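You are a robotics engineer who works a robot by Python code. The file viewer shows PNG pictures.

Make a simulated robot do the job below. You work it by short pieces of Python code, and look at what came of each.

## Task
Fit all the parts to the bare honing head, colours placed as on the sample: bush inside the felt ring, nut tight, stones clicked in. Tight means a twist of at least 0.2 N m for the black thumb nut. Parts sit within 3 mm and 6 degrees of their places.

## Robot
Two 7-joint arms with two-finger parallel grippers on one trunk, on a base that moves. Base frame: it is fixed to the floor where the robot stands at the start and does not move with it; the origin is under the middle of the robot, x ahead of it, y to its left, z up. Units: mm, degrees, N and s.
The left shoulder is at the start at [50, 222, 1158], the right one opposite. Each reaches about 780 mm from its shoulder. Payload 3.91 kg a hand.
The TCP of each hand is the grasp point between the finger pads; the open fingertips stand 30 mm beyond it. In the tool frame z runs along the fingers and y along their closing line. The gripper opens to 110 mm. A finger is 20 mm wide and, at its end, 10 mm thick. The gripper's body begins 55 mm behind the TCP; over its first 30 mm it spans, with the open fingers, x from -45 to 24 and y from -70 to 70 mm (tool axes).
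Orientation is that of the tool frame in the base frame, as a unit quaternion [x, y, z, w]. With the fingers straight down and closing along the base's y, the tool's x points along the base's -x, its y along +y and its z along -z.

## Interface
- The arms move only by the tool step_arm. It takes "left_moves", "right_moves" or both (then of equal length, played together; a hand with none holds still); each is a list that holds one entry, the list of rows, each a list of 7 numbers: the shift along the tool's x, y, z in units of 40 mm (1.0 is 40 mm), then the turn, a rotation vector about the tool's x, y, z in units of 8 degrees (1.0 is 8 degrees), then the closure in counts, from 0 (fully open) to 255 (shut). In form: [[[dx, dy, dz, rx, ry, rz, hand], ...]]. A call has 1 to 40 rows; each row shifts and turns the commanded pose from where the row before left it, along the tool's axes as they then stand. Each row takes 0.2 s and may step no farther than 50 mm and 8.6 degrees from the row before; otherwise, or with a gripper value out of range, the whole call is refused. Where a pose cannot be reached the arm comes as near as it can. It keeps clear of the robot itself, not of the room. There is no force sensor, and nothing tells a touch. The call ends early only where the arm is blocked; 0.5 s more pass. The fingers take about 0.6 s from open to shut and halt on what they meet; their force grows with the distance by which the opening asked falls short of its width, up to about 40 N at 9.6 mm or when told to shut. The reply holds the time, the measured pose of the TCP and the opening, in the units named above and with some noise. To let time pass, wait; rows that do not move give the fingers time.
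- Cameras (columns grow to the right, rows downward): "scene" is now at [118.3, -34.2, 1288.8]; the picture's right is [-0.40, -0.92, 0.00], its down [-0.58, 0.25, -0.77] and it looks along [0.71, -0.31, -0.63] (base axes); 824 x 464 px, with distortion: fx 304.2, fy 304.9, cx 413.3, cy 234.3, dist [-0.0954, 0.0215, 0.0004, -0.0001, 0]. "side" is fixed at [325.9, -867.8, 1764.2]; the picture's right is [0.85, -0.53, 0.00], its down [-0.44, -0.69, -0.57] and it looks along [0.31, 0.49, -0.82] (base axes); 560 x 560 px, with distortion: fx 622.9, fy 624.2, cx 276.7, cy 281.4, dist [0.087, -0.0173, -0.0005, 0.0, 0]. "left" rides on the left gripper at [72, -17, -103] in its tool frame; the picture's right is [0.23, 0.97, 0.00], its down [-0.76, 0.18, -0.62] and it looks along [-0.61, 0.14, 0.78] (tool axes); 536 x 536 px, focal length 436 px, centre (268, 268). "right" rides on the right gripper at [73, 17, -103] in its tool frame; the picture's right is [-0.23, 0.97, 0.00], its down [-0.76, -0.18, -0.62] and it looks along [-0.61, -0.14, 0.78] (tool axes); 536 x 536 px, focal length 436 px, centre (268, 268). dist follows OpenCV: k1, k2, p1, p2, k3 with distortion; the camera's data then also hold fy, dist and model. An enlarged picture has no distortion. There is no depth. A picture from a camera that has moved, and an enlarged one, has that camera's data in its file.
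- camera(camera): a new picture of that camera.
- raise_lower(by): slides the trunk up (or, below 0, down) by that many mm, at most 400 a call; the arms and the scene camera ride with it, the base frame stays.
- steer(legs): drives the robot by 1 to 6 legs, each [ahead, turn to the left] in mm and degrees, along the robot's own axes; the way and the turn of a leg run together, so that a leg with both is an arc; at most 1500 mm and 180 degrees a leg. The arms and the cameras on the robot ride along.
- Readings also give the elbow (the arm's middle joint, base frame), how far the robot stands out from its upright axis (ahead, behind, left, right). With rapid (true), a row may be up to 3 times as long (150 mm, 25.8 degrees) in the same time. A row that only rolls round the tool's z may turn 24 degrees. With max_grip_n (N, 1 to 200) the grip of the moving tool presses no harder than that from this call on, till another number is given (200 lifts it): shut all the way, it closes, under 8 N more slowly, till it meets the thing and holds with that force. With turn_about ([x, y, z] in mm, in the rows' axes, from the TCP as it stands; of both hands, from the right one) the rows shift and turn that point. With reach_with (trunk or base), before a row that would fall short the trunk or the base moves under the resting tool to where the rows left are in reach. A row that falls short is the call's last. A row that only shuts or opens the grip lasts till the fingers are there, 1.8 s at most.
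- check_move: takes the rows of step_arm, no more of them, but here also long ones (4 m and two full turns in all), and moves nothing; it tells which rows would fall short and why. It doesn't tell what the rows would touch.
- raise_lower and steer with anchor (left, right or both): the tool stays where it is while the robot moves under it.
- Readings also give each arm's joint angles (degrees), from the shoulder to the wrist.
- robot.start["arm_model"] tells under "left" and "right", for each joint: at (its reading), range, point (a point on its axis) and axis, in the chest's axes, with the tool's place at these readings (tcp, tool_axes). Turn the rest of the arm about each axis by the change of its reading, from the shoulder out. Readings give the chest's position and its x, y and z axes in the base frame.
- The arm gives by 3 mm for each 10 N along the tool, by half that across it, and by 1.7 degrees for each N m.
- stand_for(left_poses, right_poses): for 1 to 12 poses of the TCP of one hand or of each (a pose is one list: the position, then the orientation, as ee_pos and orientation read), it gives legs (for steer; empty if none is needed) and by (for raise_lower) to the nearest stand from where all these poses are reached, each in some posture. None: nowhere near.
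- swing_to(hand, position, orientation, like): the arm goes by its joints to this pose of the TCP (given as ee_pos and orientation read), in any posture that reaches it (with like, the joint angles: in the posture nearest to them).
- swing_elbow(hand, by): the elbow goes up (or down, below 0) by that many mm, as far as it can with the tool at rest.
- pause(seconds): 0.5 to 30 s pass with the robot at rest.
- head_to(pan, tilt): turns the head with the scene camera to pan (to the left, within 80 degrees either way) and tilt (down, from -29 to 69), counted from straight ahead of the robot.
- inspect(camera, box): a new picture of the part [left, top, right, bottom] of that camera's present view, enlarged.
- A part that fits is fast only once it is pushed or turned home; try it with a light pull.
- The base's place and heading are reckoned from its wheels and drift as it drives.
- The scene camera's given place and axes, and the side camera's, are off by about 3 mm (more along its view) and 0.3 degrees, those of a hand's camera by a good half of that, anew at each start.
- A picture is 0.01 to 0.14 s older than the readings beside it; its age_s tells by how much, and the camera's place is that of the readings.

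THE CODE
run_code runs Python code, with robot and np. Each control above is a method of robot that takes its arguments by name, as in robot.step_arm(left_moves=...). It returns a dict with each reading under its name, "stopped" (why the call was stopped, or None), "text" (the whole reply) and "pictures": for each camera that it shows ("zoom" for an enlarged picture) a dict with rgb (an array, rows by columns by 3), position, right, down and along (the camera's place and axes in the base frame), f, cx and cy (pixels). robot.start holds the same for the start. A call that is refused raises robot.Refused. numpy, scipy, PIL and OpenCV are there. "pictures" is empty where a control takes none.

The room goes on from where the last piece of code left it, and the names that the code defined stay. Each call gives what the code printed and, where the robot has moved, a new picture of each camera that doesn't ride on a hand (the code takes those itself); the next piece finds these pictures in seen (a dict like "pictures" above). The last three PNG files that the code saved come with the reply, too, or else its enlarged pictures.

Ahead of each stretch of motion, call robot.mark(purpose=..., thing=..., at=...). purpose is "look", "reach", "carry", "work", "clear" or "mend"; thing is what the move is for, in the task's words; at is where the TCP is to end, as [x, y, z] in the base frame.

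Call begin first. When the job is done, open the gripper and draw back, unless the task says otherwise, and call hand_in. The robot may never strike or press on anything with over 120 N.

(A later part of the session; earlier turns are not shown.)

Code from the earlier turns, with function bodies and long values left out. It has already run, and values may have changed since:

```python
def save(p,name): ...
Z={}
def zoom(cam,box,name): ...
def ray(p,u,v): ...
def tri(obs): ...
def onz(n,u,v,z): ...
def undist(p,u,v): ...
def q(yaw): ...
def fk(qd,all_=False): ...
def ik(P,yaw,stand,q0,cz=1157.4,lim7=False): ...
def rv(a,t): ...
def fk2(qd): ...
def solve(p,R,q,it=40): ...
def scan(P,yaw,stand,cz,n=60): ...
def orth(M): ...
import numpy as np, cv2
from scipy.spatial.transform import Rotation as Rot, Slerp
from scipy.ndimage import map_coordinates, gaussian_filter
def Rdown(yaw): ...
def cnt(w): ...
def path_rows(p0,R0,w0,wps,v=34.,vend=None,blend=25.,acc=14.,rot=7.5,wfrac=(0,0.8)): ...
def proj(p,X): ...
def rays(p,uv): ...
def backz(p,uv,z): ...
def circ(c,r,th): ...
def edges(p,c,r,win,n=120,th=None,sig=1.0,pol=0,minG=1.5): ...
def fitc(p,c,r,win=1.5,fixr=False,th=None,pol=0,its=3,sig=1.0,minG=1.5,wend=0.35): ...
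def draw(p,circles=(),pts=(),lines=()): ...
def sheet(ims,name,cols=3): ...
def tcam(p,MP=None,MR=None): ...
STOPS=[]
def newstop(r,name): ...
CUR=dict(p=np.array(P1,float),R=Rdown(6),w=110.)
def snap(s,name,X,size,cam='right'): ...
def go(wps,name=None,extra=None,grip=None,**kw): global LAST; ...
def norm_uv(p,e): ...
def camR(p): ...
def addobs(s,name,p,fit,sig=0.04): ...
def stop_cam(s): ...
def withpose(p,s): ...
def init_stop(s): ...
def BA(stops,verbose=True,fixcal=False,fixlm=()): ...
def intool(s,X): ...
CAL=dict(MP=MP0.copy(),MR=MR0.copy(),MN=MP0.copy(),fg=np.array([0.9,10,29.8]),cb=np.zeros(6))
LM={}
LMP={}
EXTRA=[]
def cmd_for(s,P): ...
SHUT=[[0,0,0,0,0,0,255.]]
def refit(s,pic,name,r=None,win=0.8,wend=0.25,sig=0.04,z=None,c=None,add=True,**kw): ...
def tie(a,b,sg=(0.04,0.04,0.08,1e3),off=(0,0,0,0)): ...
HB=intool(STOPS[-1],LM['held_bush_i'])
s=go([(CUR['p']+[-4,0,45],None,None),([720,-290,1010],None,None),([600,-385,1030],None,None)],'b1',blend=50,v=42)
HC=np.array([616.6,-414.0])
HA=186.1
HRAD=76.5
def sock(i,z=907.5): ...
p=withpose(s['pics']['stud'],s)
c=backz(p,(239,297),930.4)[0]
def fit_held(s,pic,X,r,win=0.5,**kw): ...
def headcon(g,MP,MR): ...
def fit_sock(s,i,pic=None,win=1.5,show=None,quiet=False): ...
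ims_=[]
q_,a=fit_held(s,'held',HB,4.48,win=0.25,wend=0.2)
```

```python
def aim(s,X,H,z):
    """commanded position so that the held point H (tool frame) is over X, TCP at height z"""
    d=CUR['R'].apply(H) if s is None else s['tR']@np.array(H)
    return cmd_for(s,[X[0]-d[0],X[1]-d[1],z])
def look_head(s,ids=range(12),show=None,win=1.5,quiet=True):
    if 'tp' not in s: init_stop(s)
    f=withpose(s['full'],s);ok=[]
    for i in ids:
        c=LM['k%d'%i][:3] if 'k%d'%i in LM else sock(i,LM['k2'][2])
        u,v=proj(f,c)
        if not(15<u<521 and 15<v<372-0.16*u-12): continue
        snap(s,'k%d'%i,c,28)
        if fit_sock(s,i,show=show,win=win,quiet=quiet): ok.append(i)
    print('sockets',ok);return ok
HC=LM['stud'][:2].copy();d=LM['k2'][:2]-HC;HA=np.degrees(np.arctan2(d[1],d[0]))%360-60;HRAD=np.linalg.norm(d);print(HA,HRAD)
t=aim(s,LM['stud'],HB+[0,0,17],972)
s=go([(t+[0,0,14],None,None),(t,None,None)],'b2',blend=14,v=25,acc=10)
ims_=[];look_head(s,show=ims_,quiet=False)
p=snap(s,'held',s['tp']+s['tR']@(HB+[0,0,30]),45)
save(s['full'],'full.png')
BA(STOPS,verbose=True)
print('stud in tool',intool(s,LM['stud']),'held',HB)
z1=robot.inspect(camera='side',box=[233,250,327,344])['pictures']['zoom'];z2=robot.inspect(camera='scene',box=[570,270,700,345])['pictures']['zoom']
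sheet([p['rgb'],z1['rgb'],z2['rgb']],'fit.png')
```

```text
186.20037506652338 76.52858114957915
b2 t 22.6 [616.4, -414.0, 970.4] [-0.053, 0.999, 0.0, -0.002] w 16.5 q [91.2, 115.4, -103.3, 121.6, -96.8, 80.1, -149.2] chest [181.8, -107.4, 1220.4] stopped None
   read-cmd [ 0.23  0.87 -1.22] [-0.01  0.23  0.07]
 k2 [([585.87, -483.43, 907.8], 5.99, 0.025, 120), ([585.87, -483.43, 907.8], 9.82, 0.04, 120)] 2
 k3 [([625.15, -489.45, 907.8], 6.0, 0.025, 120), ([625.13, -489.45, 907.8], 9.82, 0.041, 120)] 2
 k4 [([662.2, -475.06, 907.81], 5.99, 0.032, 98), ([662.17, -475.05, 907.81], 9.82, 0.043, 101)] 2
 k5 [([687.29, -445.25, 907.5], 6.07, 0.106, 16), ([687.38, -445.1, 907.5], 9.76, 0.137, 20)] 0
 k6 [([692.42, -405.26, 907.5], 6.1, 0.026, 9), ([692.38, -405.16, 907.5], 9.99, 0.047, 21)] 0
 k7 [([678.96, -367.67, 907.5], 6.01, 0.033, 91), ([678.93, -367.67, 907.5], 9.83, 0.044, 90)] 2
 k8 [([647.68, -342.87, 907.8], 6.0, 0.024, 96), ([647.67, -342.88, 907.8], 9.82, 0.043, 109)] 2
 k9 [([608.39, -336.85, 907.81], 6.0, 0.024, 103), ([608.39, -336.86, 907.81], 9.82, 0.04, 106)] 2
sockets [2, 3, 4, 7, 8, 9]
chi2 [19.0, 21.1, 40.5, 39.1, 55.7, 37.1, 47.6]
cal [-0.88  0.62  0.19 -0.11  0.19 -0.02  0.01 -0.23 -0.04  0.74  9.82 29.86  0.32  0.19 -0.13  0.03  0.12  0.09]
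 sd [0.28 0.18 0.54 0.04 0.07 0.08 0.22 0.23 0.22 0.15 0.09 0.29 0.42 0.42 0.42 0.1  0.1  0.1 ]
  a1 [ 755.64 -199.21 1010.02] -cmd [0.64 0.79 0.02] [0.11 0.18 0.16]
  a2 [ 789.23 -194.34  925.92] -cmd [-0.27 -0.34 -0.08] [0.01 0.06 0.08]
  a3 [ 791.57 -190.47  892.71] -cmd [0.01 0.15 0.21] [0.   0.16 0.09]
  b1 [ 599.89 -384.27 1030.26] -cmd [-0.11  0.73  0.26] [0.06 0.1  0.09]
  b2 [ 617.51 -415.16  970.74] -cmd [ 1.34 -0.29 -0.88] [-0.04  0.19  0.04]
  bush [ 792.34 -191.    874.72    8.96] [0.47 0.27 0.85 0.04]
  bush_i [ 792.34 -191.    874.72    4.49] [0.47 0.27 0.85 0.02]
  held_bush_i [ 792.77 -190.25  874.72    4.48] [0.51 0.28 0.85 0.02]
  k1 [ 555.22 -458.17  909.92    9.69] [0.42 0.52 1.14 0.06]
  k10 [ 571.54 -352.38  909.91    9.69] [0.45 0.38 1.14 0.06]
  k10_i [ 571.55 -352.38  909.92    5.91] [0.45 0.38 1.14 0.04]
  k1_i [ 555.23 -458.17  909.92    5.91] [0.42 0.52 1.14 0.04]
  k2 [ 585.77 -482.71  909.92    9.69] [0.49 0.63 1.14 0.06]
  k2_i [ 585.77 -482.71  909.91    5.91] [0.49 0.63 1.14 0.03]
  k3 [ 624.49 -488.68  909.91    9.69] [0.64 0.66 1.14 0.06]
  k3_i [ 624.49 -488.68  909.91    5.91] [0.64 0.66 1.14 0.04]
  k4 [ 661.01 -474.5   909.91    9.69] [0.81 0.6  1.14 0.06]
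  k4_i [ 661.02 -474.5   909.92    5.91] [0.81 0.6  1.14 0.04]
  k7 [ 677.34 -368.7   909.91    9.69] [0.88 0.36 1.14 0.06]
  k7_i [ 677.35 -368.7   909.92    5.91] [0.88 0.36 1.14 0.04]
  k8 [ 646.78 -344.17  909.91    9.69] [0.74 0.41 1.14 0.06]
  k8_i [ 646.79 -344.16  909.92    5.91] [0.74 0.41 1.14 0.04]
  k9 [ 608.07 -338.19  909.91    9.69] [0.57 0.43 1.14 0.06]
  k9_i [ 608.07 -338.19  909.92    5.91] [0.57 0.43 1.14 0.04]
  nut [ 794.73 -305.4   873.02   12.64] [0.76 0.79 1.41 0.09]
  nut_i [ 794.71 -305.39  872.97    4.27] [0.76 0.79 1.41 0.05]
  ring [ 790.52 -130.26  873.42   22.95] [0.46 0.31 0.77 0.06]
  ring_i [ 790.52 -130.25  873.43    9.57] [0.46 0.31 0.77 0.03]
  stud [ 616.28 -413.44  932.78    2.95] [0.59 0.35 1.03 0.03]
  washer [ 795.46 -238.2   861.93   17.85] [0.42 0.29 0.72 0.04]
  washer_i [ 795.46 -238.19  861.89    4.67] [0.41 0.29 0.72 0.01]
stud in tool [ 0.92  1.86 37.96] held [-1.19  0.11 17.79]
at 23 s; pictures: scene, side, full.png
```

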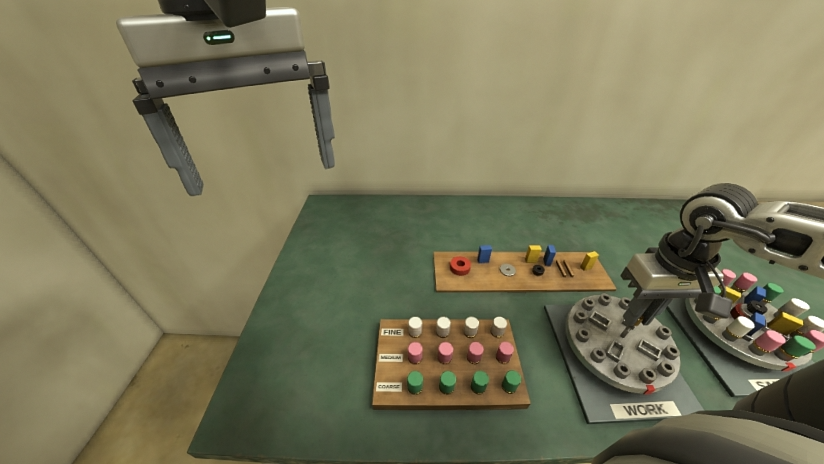

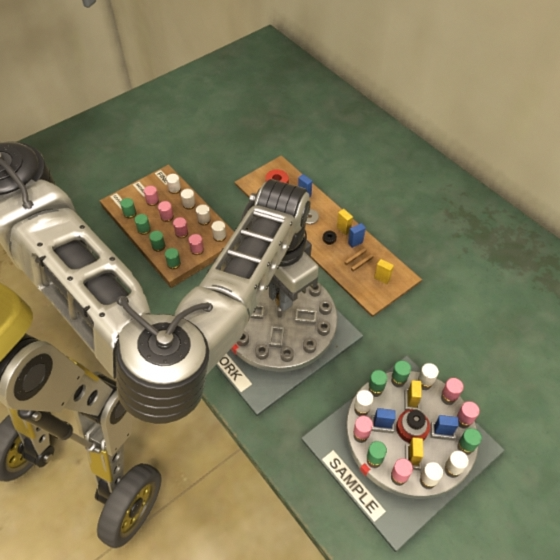

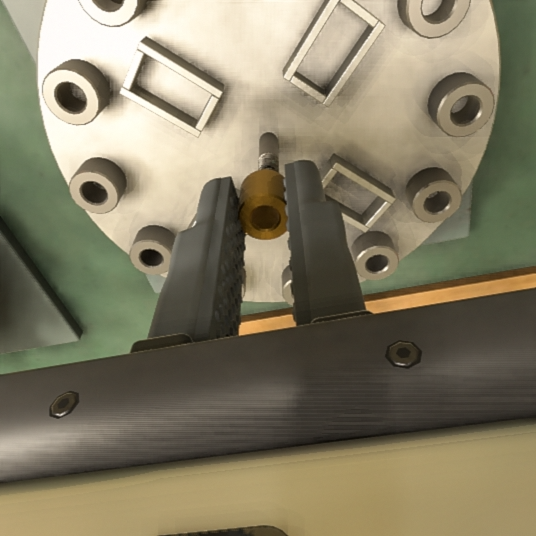

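```python
z2=robot.inspect(camera='scene',box=[590,300,670,345])['pictures']['zoom']
sheet([p['rgb'],z1['rgb']],'fit.png');save(z2,'sc.png')
Z['b2_side']=z1;Z['b2_scene']=z2
```

```text
at 23 s; pictures: fit.png, sc.png
```

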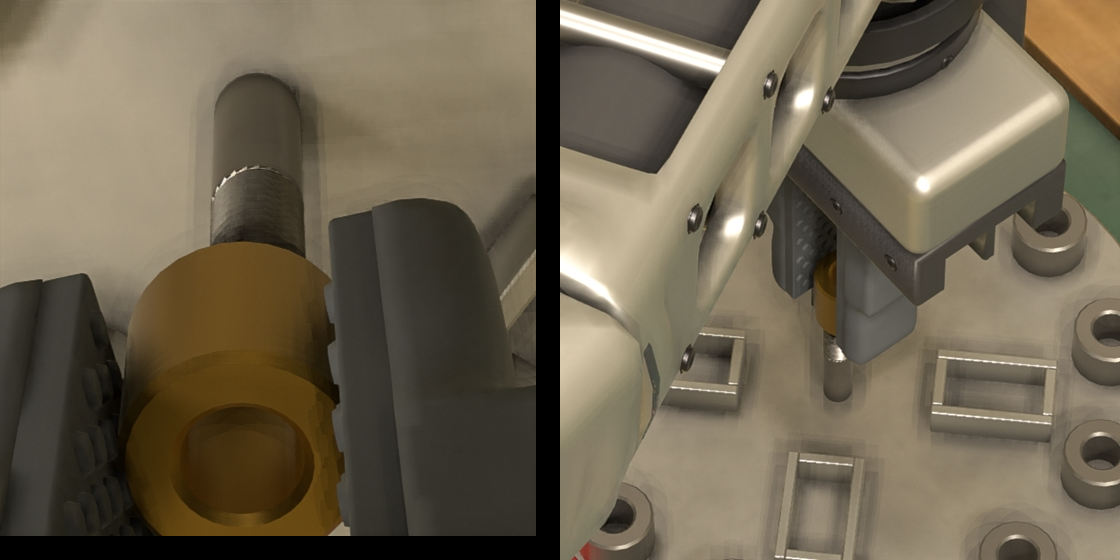

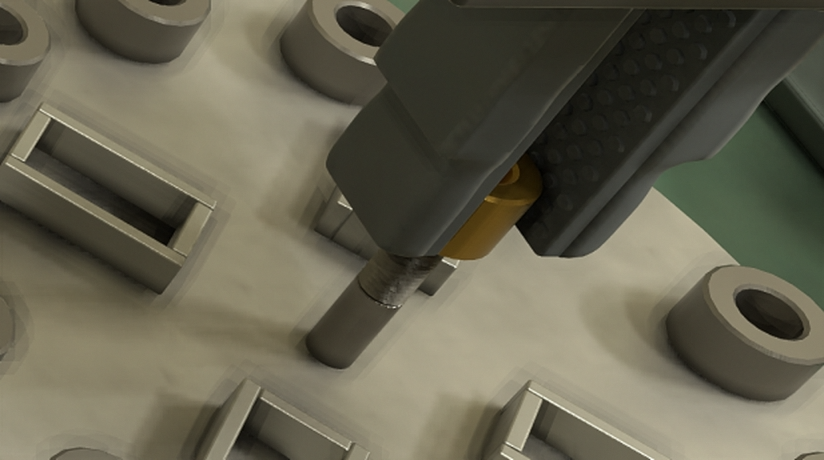

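```python
def rect(p,X,w=16,zlo=-25,zhi=35,sc=14):
    X=np.array(X[:3],float);d=X-p['position'];h=np.array([d[0],d[1],0]);h/=np.linalg.norm(h);u=np.array([h[1],-h[0],0])
    a=np.arange(-w*sc,w*sc)/sc+.5/sc;b=zhi-np.arange(0,(zhi-zlo)*sc)/sc
    Pp=X+a[None,:,None]*u+b[:,None,None]*np.array([0,0,1.])
    uv=proj(p,Pp)-.5
    im=cv2.remap(p['rgb'],uv[...,0].astype(np.float32),uv[...,1].astype(np.float32),cv2.INTER_CUBIC)
    return im,u,a,b
def prof(im,a,b,z0,z1):
    m=(b>z0)&(b<z1);pr=im[m].astype(float).mean(0);g=np.linalg.norm(np.gradient(pr,axis=0),axis=1)
    from scipy.signal import find_peaks
    k,_=find_peaks(g,height=g.max()*0.25);return [(round(float(a[i]),2),round(float(g[i]),1)) for i in k]
outs=[];RR={}
for nm,p_,X in [('side',z1,[618.7,-414,931]),('scene',z2,LM['stud']),('hand',withpose(s['pics']['held'],s),LM['stud'])]:
    im,u,a,b=rect(p_,X,zlo=-45,zhi=35,sc=12);RR[nm]=(im,u,a,b);im=im.copy()
    for k in range(-40,35,10): cv2.putText(im,str(k),(0,int((35-k)*12)),0,0.4,(0,255,255))
    outs.append(im);print(nm,u)
sheet(outs,'fit.png')
```

```text
side [ 0.84 -0.54  0.  ]
scene [-0.73 -0.68  0.  ]
hand [-0.11 -0.99  0.  ]
at 23 s; pictures: fit.png
```

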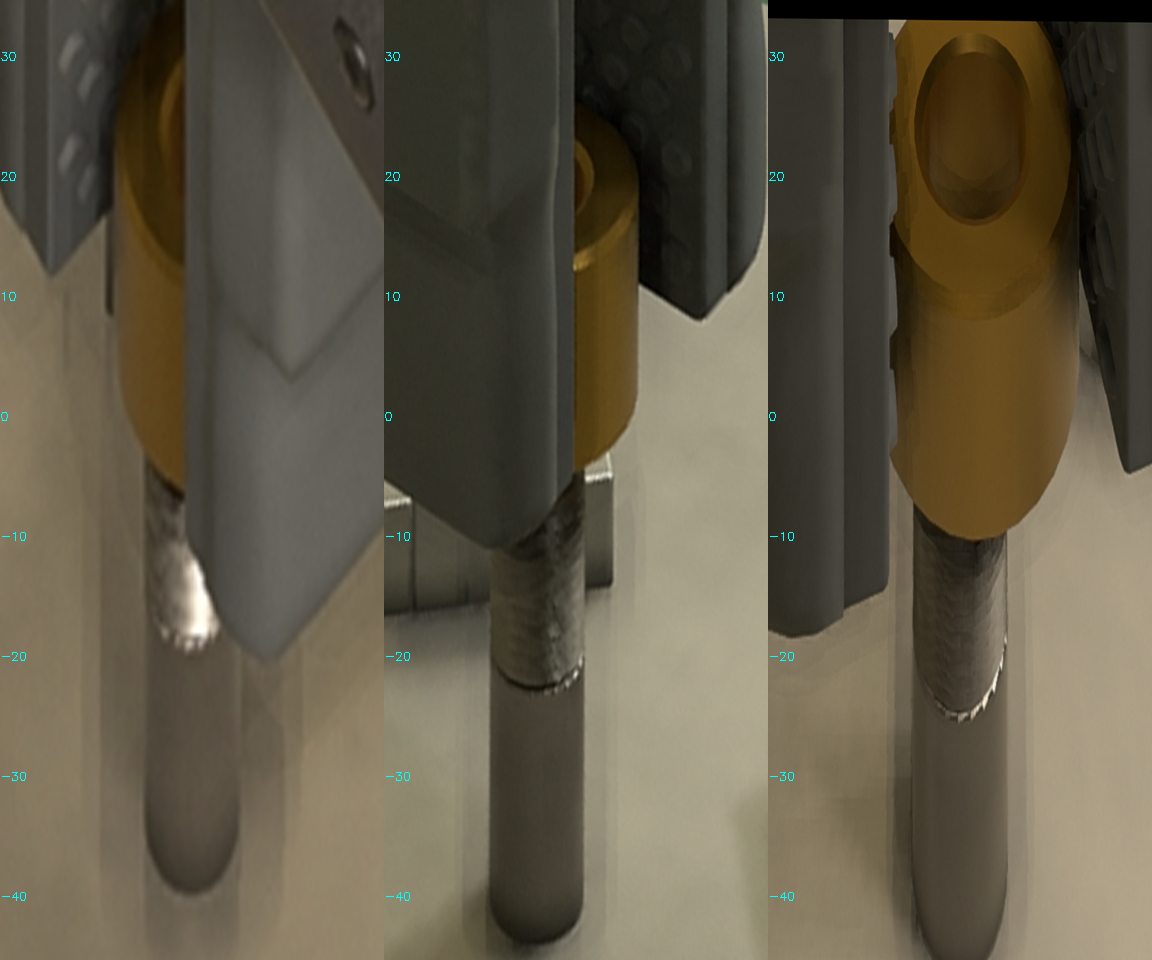

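```python
LMP.pop('k2_i')
def ringR(g,MP,MR):
    a,b=g('k2_i'),g('stud')
    if a is None or b is None: return np.zeros(1)
    return np.array([(np.linalg.norm(a[:2]-b[:2])-75.85)/0.15])
EXTRA.append(ringR)
def locate(s,verbose=True):
    BA([s],verbose=False,fixcal=True,fixlm=[k for k in s.get('obs',{})])
    if verbose: print('  pose',s['tp'],'-cmd',s['tp']-s['cmd'][0],np.degrees((Rot.from_matrix(s['tR'])*s['cmd'][1].inv()).as_rotvec()))
s=go([(CUR['p']+[-2.2,1.5,-1.0],None,None)],'b3')
look_head(s);BA(STOPS,verbose=False)
print('stud in tool',intool(s,LM['stud']),'held',HB,[(x['name'],(x['tp']-x['cmd'][0]).round(2).tolist()) for x in STOPS[-3:]],LM['stud'],LM['k2'])
```

```text
b3 t 23.3 [614.8, -414.2, 969.7] [-0.053, 0.999, 0.0, -0.002] w 16.5 q [92.7, 115.7, -104.5, 122.3, -97.4, 80.7, -148.8] chest [181.1, -107.5, 1219.8] stopped None
   read-cmd [ 0.83 -0.83 -0.92] [-0.01  0.23  0.07]
sockets [2, 3, 4, 7, 8, 9]
stud in tool [-0.86 -0.31 36.97] held [-1.19  0.11 17.79] [('b1', [-0.4, 0.5, 0.46]), ('b2', [1.06, -0.57, -0.76]), ('b3', [1.23, -0.12, -0.67])] [ 616.   -413.73  932.98    2.95] [ 585.44 -483.08  910.09    9.7 ]
at 23 s; pictures: scene, side, 127_zoom.png, 128_zoom.png, 129_zoom.png
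```

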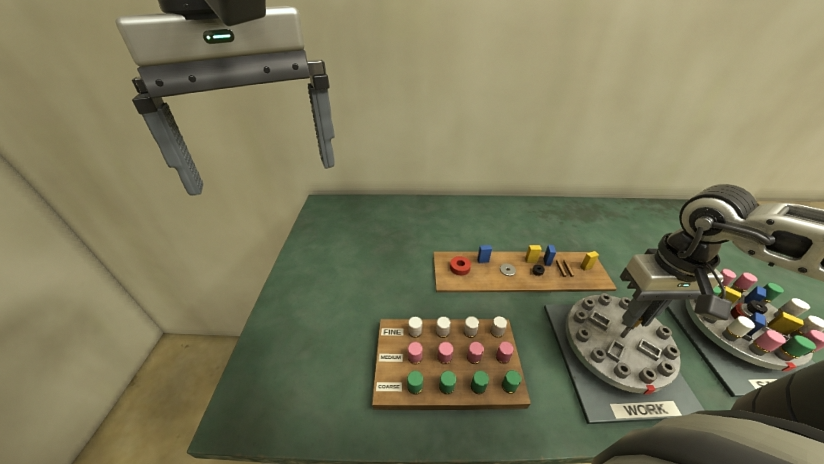

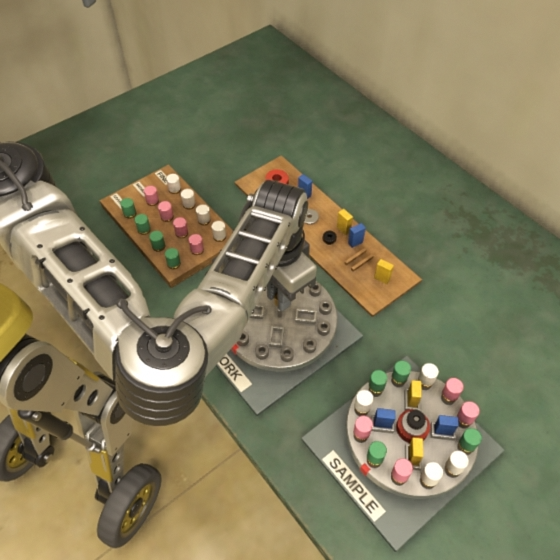

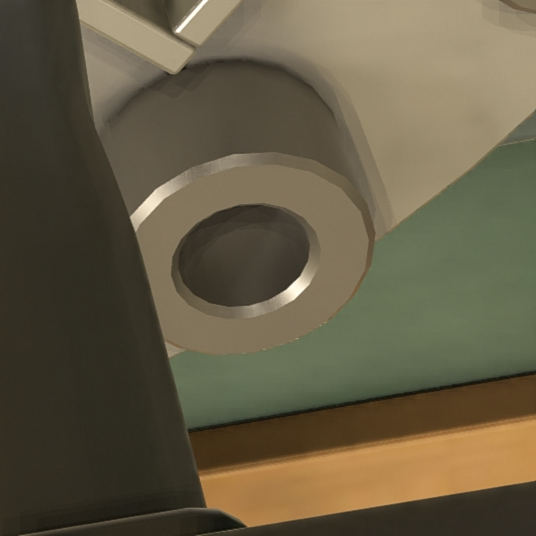

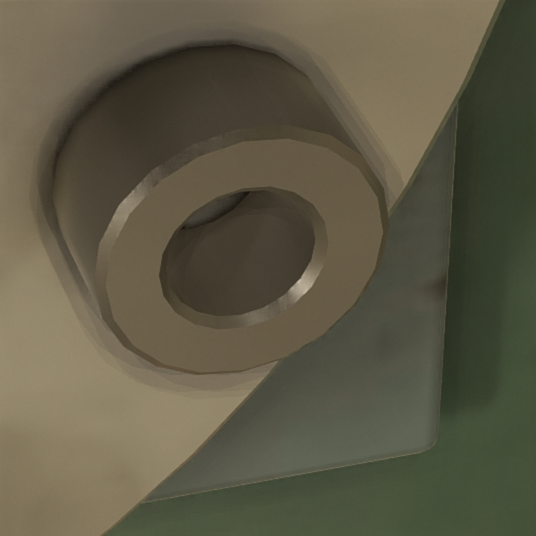

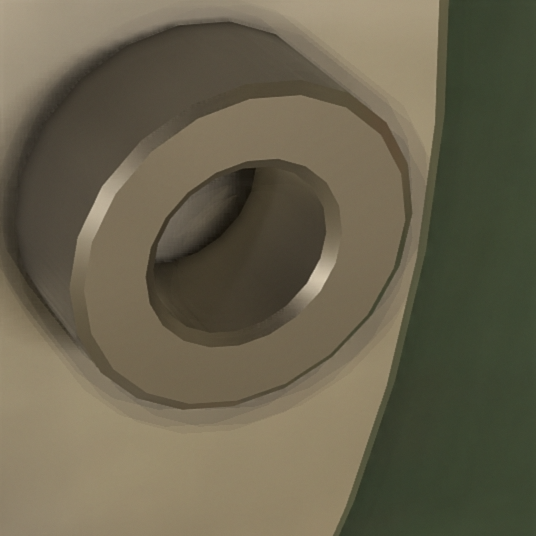

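```python
def scan_z(p,c,r,zs,half=55,top=3):
    c=np.array(c[:3],float);d=p['position']-c;a0=np.arctan2(d[1],d[0]);th=a0+np.radians(np.linspace(-half,half,60))
    im=gaussian_filter(p['rgb'].astype(np.float32),(1,1,0));pr=[]
    for z in zs:
        uv=proj(p,circ([c[0],c[1],z],r,th))-.5
        pr.append(np.stack([map_coordinates(im[...,k],[uv[:,1],uv[:,0]],order=1,mode='nearest') for k in range(3)],-1))
    g=np.linalg.norm(np.gradient(np.array(pr),axis=0),axis=-1).mean(1)
    from scipy.signal import find_peaks
    k,_=find_peaks(g);k=k[np.argsort(-g[k])][:top];return [(round(float(zs[i]),2),round(float(g[i]),2)) for i in k]
b2=STOPS[-2]
print('stud base',scan_z(withpose(b2['pics']['held'],b2),LM['stud'],3.97,np.arange(890,905,.1)))
print('sock base',scan_z(withpose(s['pics']['k8'],s),LM['k8'],10.33,np.arange(890,905,.1)))
print('bush foot (tool z)',scan_z(tcam(b2['pics']['held'],CAL['MP'],CAL['MR']),HB,8.95,np.arange(28,42,.1)))
a2=STOPS[2]
for k in('bush','ring','washer'): print(k,LM[k],scan_z(withpose(a2['pics'][k],a2),LM[k],LM[k][3],np.arange(853,861,.1)))
```

```text
stud base [(896.4, 9.66), (895.4, 1.96), (897.9, 1.5)]
sock base [(896.0, 5.35), (897.3, 1.95), (891.2, 0.33)]
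bush foot (tool z) [(34.3, 13.7), (35.7, 1.21), (36.5, 0.97)]
bush [ 792.25 -191.04  874.93    8.96] [(858.4, 3.57), (857.5, 2.74), (854.1, 1.1)]
ring [ 790.45 -130.31  873.65   22.95] [(858.1, 6.46), (856.9, 1.15), (853.1, 0.45)]
washer [ 795.37 -238.24  862.14   17.85] [(858.7, 3.11), (857.6, 2.05), (856.1, 1.27)]
at 23 s; pictures: none, as the robot has not moved
```

```python
t=aim(s,LM['stud'],HB+[0,0,17],931.1)
print(t-CUR['p'])
s=go([([t[0],t[1],CUR['p'][2]-1.5],None,None),(t,None,None)],'b4',blend=1,v=10,acc=3)
s['contact']=True
look_head(s);locate(s)
p=snap(s,'held',s['tp']+s['tR']@(HB+[0,0,6]),40)
q_,a=fit_held(s,'held',HB,4.48,win=0.25,wend=0.2);print('held',a['c'],a['r'],a['n'],'stud',intool(s,LM['stud']))
sheet([s['full']['rgb'],p['rgb']],'fit.png')
```

```text
[ -0.3   -0.46 -38.85]
b4 t 25.2 [614.0, -414.5, 931.6] [-0.053, 0.999, -0.001, 0.001] w 15.9 q [90.1, 113.8, -110.5, 120.5, -100.8, 72.3, -147.8] chest [181.3, -107.5, 1219.8] stopped None
   read-cmd [ 0.33 -0.67 -0.17] [-0.11 -0.12  0.07]
sockets [1, 2, 3, 4, 8, 9, 10]
  pose [ 614.22 -413.91  932.81] -cmd [ 0.55 -0.08  1.04] [ 0.02 -0.19  0.07]
held [-1.36  0.12 17.79] 4.504229101472863 88 stud [-1.79 -0.   -0.16]
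at 25 s; pictures: scene, side, fit.png
```

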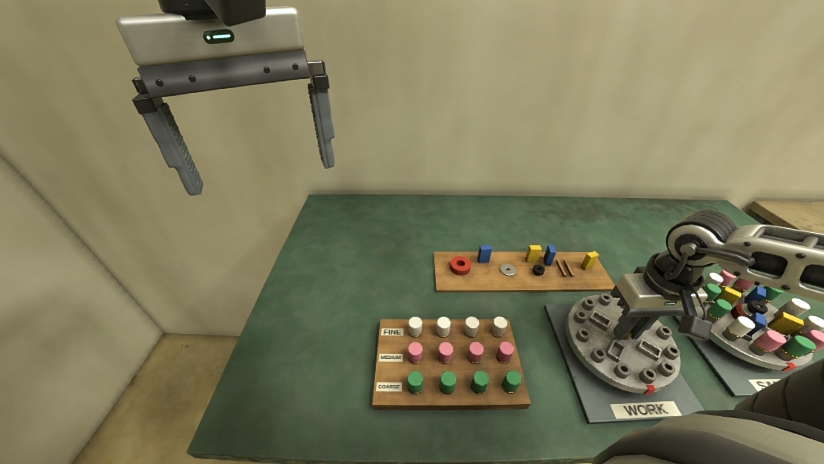

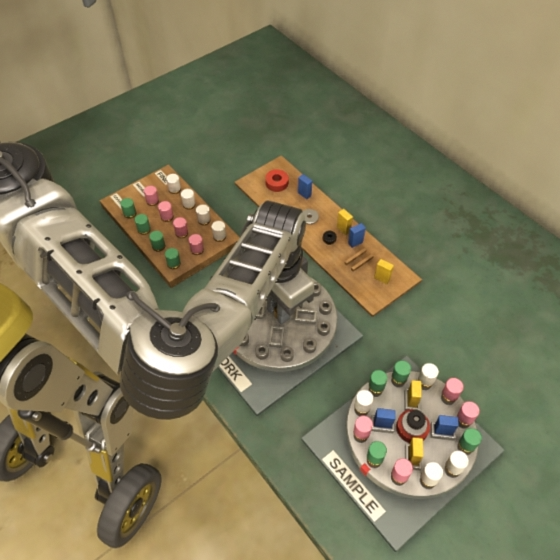

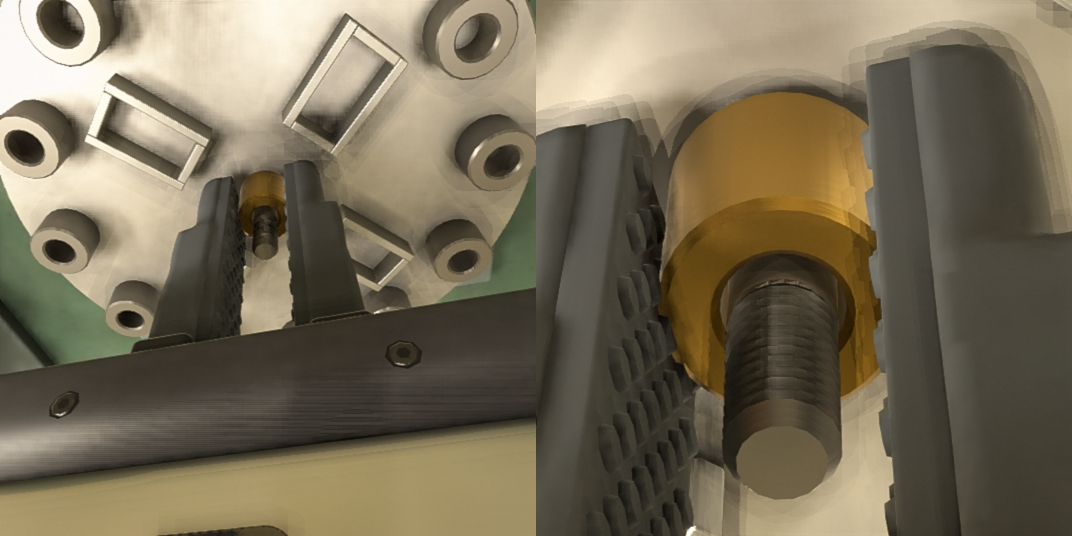

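```python
p=withpose(s['pics']['held'],s);a=fitc(p,LM['stud'][:3],2.96,win=0.8,pol=-1);print(a['c'],a['r'],a['n']);addobs(s,'stud',p,a,0.03)
BA(STOPS,verbose=False);print(LM['stud'],LM['k2'],CAL['MP'],[(x['name'],(x['tp']-x['cmd'][0]).round(2).tolist()) for x in STOPS[1:]])
HC=LM['stud'][:2].copy();d=LM['k2'][:2]-HC;HA=np.degrees(np.arctan2(d[1],d[0]))%360-60;HRAD=np.linalg.norm(d);print(HA,HRAD)
def pocket_pt(j,rad,lat,z):
    a=np.radians(HA+30*j);return np.array([HC[0]+rad*np.cos(a)-lat*np.sin(a),HC[1]+rad*np.sin(a)+lat*np.cos(a),z])
def plan(p,fn,a0,a1,b0,b1,sc=12):
    a=a0+(np.arange(int((a1-a0)*sc))+.5)/sc;b=b1-(np.arange(int((b1-b0)*sc))+.5)/sc
    O=fn(0,0);U=fn(1,0)-O;V=fn(0,1)-O
    uv=proj(p,O+a[None,:,None]*U+b[:,None,None]*V)-.5
    return cv2.remap(p['rgb'],uv[...,0].astype(np.float32),uv[...,1].astype(np.float32),cv2.INTER_CUBIC)
outs=[]
for j in (1.5,10.5):
    p=snap(s,'p%g'%j,pocket_pt(j,42,0,903),62)
    outs.append(p['rgb'])
for j in (1.5,10.5):
    outs.append(plan(withpose(s['pics']['p%g'%j],s),lambda a,b:pocket_pt(j,a,b,904.2),20,64,-20,20))
sheet(outs,'fit.png',2)
```

```text
[ 616.04 -413.74  932.98] 2.971641826453368 70
[ 615.92 -413.89  932.92    2.96] [ 585.35 -483.24  909.98    9.7 ] [  72.21   17.6  -103.06] [('a1', [0.64, 0.7, -0.08]), ('a2', [-0.27, -0.41, -0.17]), ('a3', [0.01, 0.09, 0.12]), ('b1', [-0.48, 0.35, 0.37]), ('b2', [0.98, -0.73, -0.86]), ('b3', [1.14, -0.26, -0.77]), ('b4', [0.46, -0.23, 0.94])]
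186.2162345666875 75.78965483583839
at 25 s; pictures: fit.png
```

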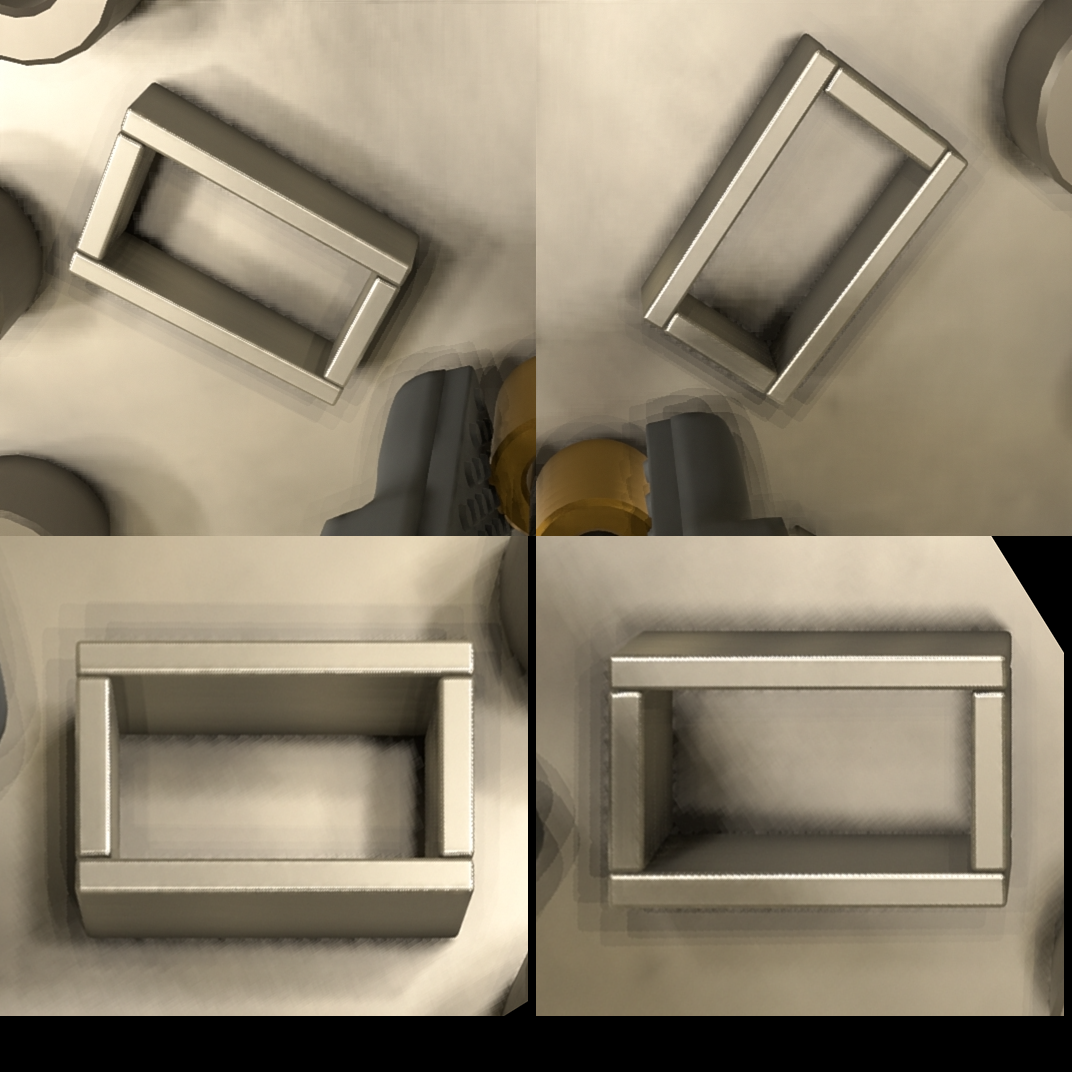

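```python
def setgrip(w,grip=None):
    args=dict(right_moves=[[[0,0,0,0,0,0,cnt(w)]]])
    if grip: args['max_grip_n']=grip
    r=robot.step_arm(**args);CUR['w']=w;return r
def multi(segs,name=None,grip=None,pre=None,post=None):
    """several smooth stretches in one call"""
    rows=list(pre or []);p,R,w=CUR['p'],CUR['R'],CUR['w']
    for wps,kw in segs:
        r_,p,R,w=path_rows(p,R,w,wps,**kw);rows+=r_
    rows+=list(post or [])
    ck=robot.check_move(right_moves=[rows])['text']
    if 'short' in ck: print('CHECK:',ck);raise RuntimeError('would fall short')
    args=dict(right_moves=[rows])
    if grip: args['max_grip_n']=grip
    r=robot.step_arm(**args);CUR.update(p=p,R=R,w=w)
    global LAST;LAST=r
    if r['stopped']: print('STOPPED',r['stopped'])
    return newstop(r,name) if name else r
robot.mark(purpose='clear',thing='bush',at=[614,-414,975])
setgrip(27)
robot.mark(purpose='reach',thing='felt ring',at=[790.5,-130.3,896])
s=go([(CUR['p']+[0,0,62],None,27),([770,-160,985],None,62),([790.3,-130.3,950],None,62),([790.3,-130.3,918],None,62)],'c1',blend=22,v=45)
init_stop(s);ims_=[]
for k in('ring',):
    p=snap(s,k,LM[k][:3],60)
    a=refit(s,k,k+'_i',win=1.5);b=refit(s,k,k,win=0.3,c=a['c'],r=LM[k][3]);ims_.append(draw(p,pts=[a['e'],b['e']]));print(a['c'],b['c'],a['r'],b['r'])
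sheet([s['full']['rgb']]+ims_,'fit.png')
```

```text
c1 t 29.1 [790.6, -129.4, 919.0] [-0.052, 0.999, -0.002, 0.001] w 62.7 q [82.3, 48.5, -99.4, 75.2, -91.3, 74.0, -128.8] chest [181.0, -107.5, 1220.3] stopped None
   read-cmd [0.3 0.9 1. ] [-0.22 -0.13 -0.04]
[ 790.34 -130.14  873.62] [ 790.31 -130.14  873.62] 9.568634685889913 22.97767237739285
at 29 s; pictures: scene, side, fit.png
```

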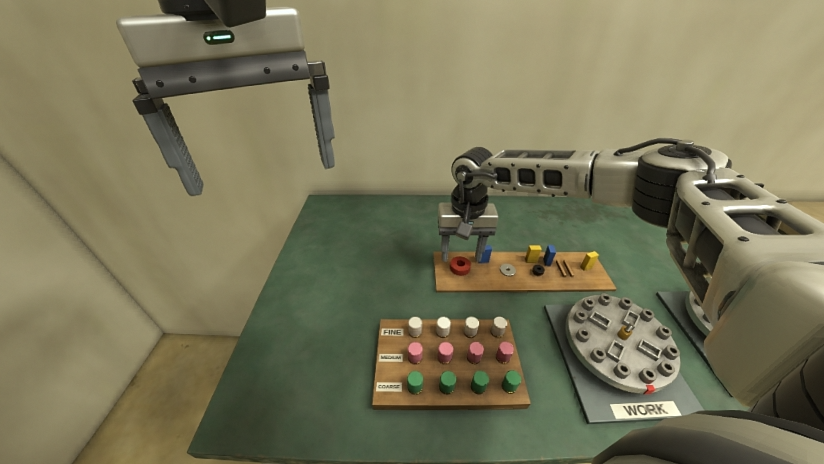

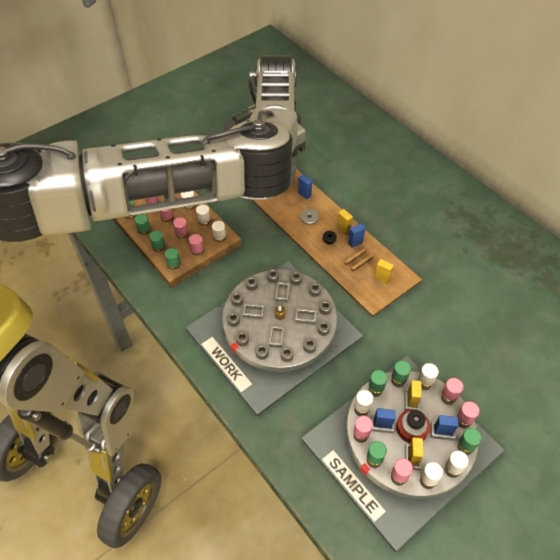

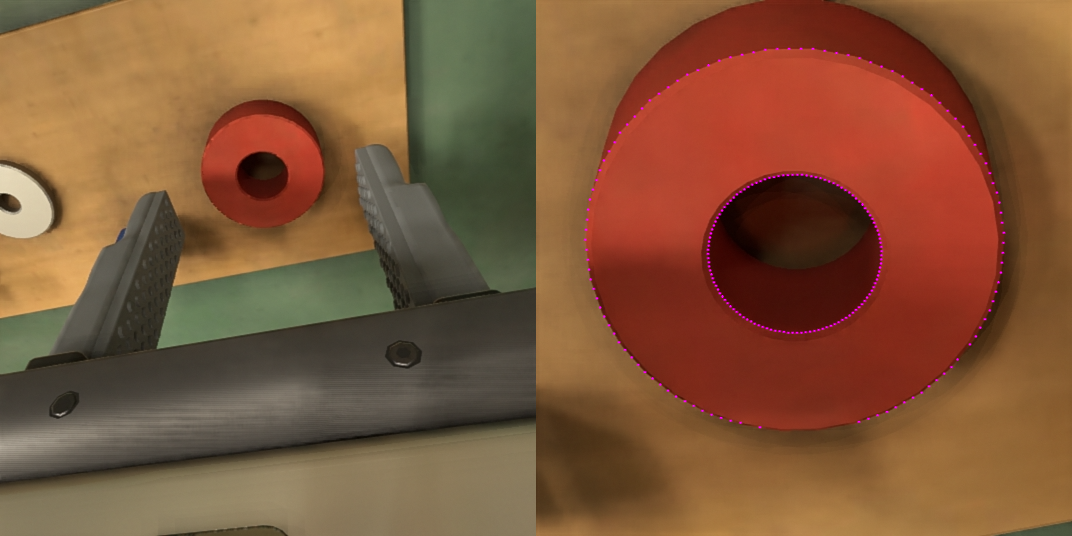

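```python
snap(s,'washer',LM['washer'][:3],50);refit(s,'washer','washer_i',win=1.0)
BA(STOPS,verbose=False);print(s['tp']-s['cmd'][0],intool(s,LM['ring']))
t=cmd_for(s,[*LM['ring'][:2],895.5])
s=go([(t+[0,0,8],None,54),(t,None,52)],'c2',extra=SHUT,grip=20,blend=6,v=16,acc=7);CUR['w']=0;s['contact']=True
init_stop(s)
p=snap(s,'ring',LM['ring'][:3],64)
a=refit(s,'ring','held_ring_i',c=LM['ring_i'],r=LM['ring_i'][3],win=1.5)
tie('held_ring_i','ring_i',sg=(2,2,0.05,0.005))
snap(s,'washer',LM['washer'][:3],50)
BA(STOPS,verbose=False);HR=intool(s,LM['held_ring_i']);print(HR,s['tp'],LM['held_ring_i'],a['r'],a['n'])
sheet([s['full']['rgb'],draw(p,pts=[a['e']])],'fit.png')
```

```text
[-0.17  0.77  0.88] [-0.17 -0.65 45.38]
c2 t 31.1 [790.5, -130.0, 894.8] [-0.052, 0.999, -0.002, 0.001] w 44.8 q [79.5, 47.3, -99.8, 73.0, -92.0, 71.2, -129.3] chest [181.0, -107.5, 1220.3] stopped None
   read-cmd [-0.18  1.03  0.18] [-0.22 -0.13 -0.04]
[-0.41  0.04 20.14] [ 790.93 -130.22  894.02] [ 791.39 -130.18  873.89    9.57] 9.663441903837462 120
at 31 s; pictures: scene, side, fit.png
```

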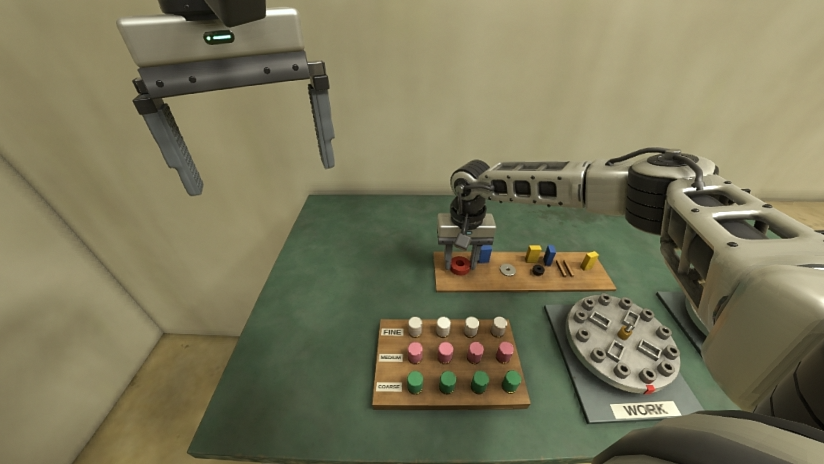

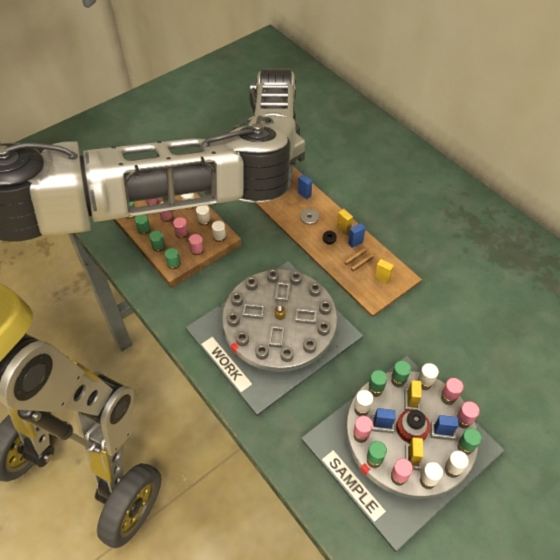

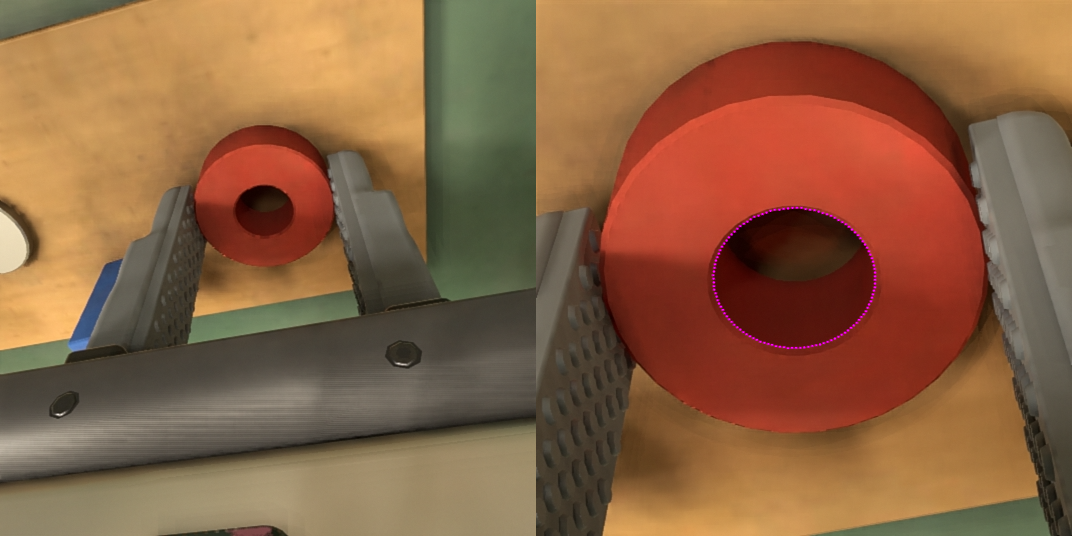

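```python
robot.mark(purpose='carry',thing='felt ring',at=[616,-414,932])
t=np.r_[LM['stud'][:2]-Rdown(6).apply(HR)[:2]-[0.8,-0.3],954.0]
s=go([(CUR['p']+[-5,0,70],None,None),(t+[10,14,50],None,None),(t+[0,0,28],None,None),(t,None,None)],'c3',blend=35,v=45,vend=7)
look_head(s);locate(s)
p=snap(s,'held',s['tp']+s['tR']@(HR+[0,0,6]),70)
q_,a=fit_held(s,'held',HR,9.57,win=0.3,wend=0.25);print('held',a['c'],a['r'],a['n'],'stud',intool(s,LM['stud']))
sheet([s['full']['rgb'],draw(q_,pts=[a['e']])],'fit.png')
```

```text
c3 t 34.6 [614.5, -414.2, 953.8] [-0.052, 0.999, -0.001, 0.002] w 44.8 q [90.9, 115.3, -106.4, 121.9, -98.9, 77.0, -148.3] chest [182.2, -106.4, 1218.9] stopped None
   read-cmd [-0.22 -0.56 -0.2 ] [-0.1  -0.23 -0.04]
sockets [2, 3, 8, 9, 10]
  pose [ 614.16 -413.91  953.27] -cmd [-0.55 -0.27 -0.73] [-0.07 -0.21 -0.  ]
held [-0.4   0.05 20.14] 9.568395330091429 107 stud [-1.68 -0.09 20.32]
at 35 s; pictures: scene, side, fit.png
```

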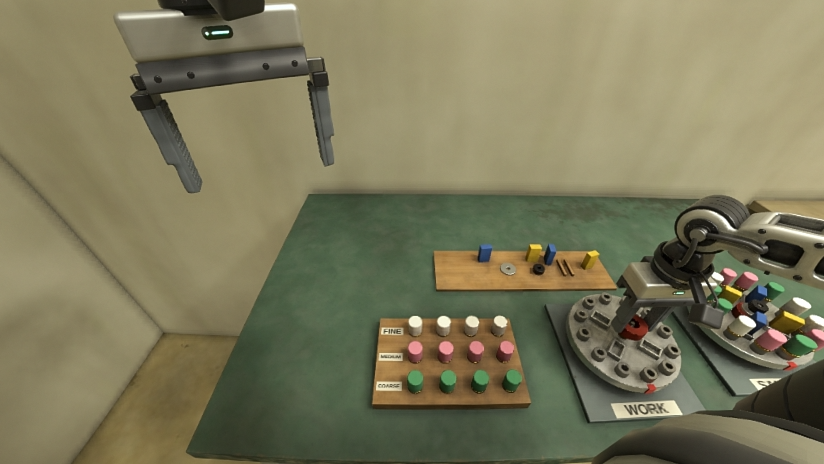

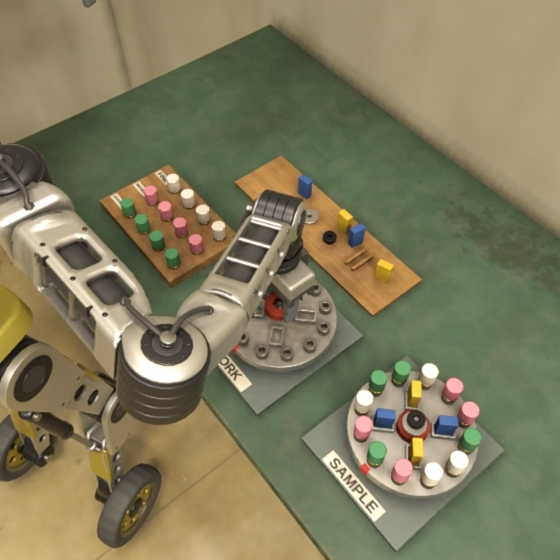

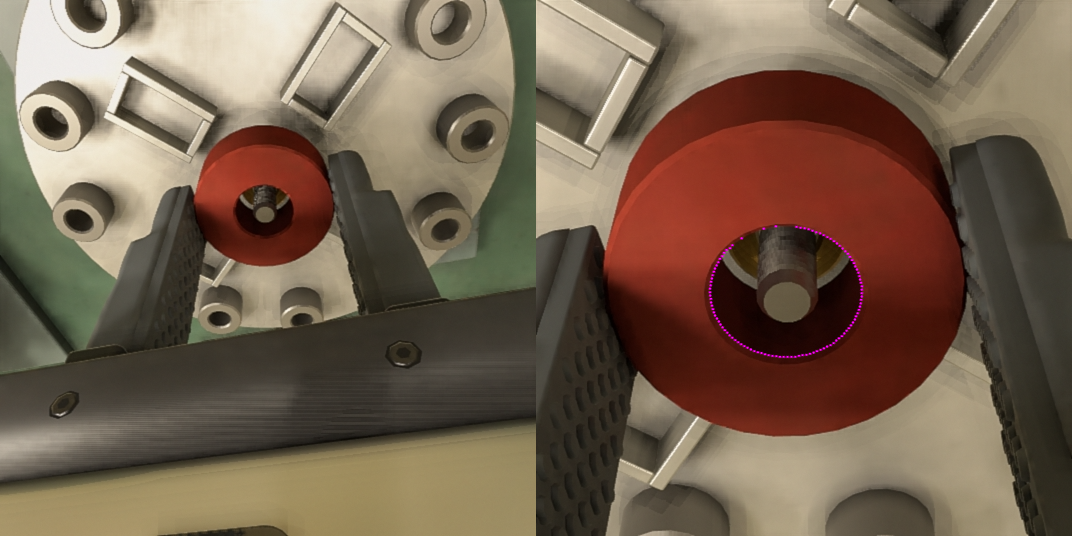

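```python
p=withpose(s['pics']['held'],s)
a=fitc(p,LM['stud'][:3],2.96,win=0.6,pol=-1);print('stud',a['c'],a['r'],a['n']);addobs(s,'stud',p,a,0.03)
p2=snap(s,'held2',s['tp']+s['tR']@(HR+[0,0,3]),26);p2=withpose(p2,s)
th=np.radians(np.r_[np.linspace(-80,-35,25),np.linspace(20,65,25)])
b=fitc(p2,np.r_[LM['stud'][:2],913.3],8.96,win=0.9,fixr=True,th=th,pol=1)
print('bush',b and (b['c'],b['n'],b['rms']))
sheet([draw(p2,circles=[(np.r_[LM['stud'][:2],913.3],8.96)],pts=[b['e']] if b else [])],'fit.png')
```

```text
stud [ 615.96 -413.87  932.96] 2.993275706431485 120
bush (array([ 616.32, -414.05,  913.3 ]), 29, 0.038106511788609125)
at 35 s; pictures: fit.png
```

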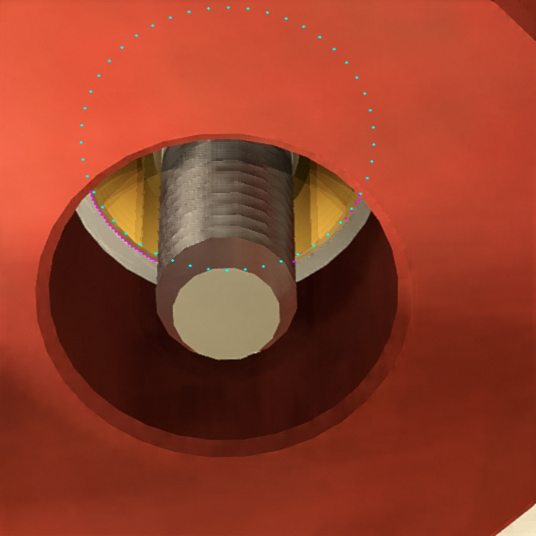

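```python
t=aim(s,[616.1,-413.95],HR+[0,0,16],932.0)
print(t-CUR['p'])
s=multi([([([t[0],t[1],CUR['p'][2]-0.5],None,None)],{}),([(t,None,None)],dict(v=8,acc=2.5))],'c4');s['contact']=True
look_head(s);locate(s)
p=snap(s,'held',s['tp']+s['tR']@(HR+[0,0,3]),70)
q_,a=fit_held(s,'held',HR,9.57,win=0.3,wend=0.25);print('held',a['c'],a['r'],a['n'],'stud',intool(s,LM['stud']))
sheet([s['full']['rgb'],p['rgb']],'fit.png')
```

```text
[  1.4   -0.08 -21.27]
c4 t 36.2 [616.4, -414.0, 933.3] [-0.052, 0.999, -0.002, 0.001] w 44.8 q [89.5, 113.6, -109.7, 120.4, -100.5, 72.6, -147.6] chest [182.3, -106.4, 1218.9] stopped None
   read-cmd [ 0.29 -0.28  0.57] [-0.22 -0.13 -0.04]
sockets [1, 2, 3, 8, 9, 10]
  pose [ 615.36 -413.94  932.61] -cmd [-0.76 -0.22 -0.13] [-0.1  -0.18 -0.04]
held [-0.38  0.06 20.14] 9.577769231979483 71 stud [-0.57  0.03 -0.35]
at 36 s; pictures: scene, side, fit.png
```

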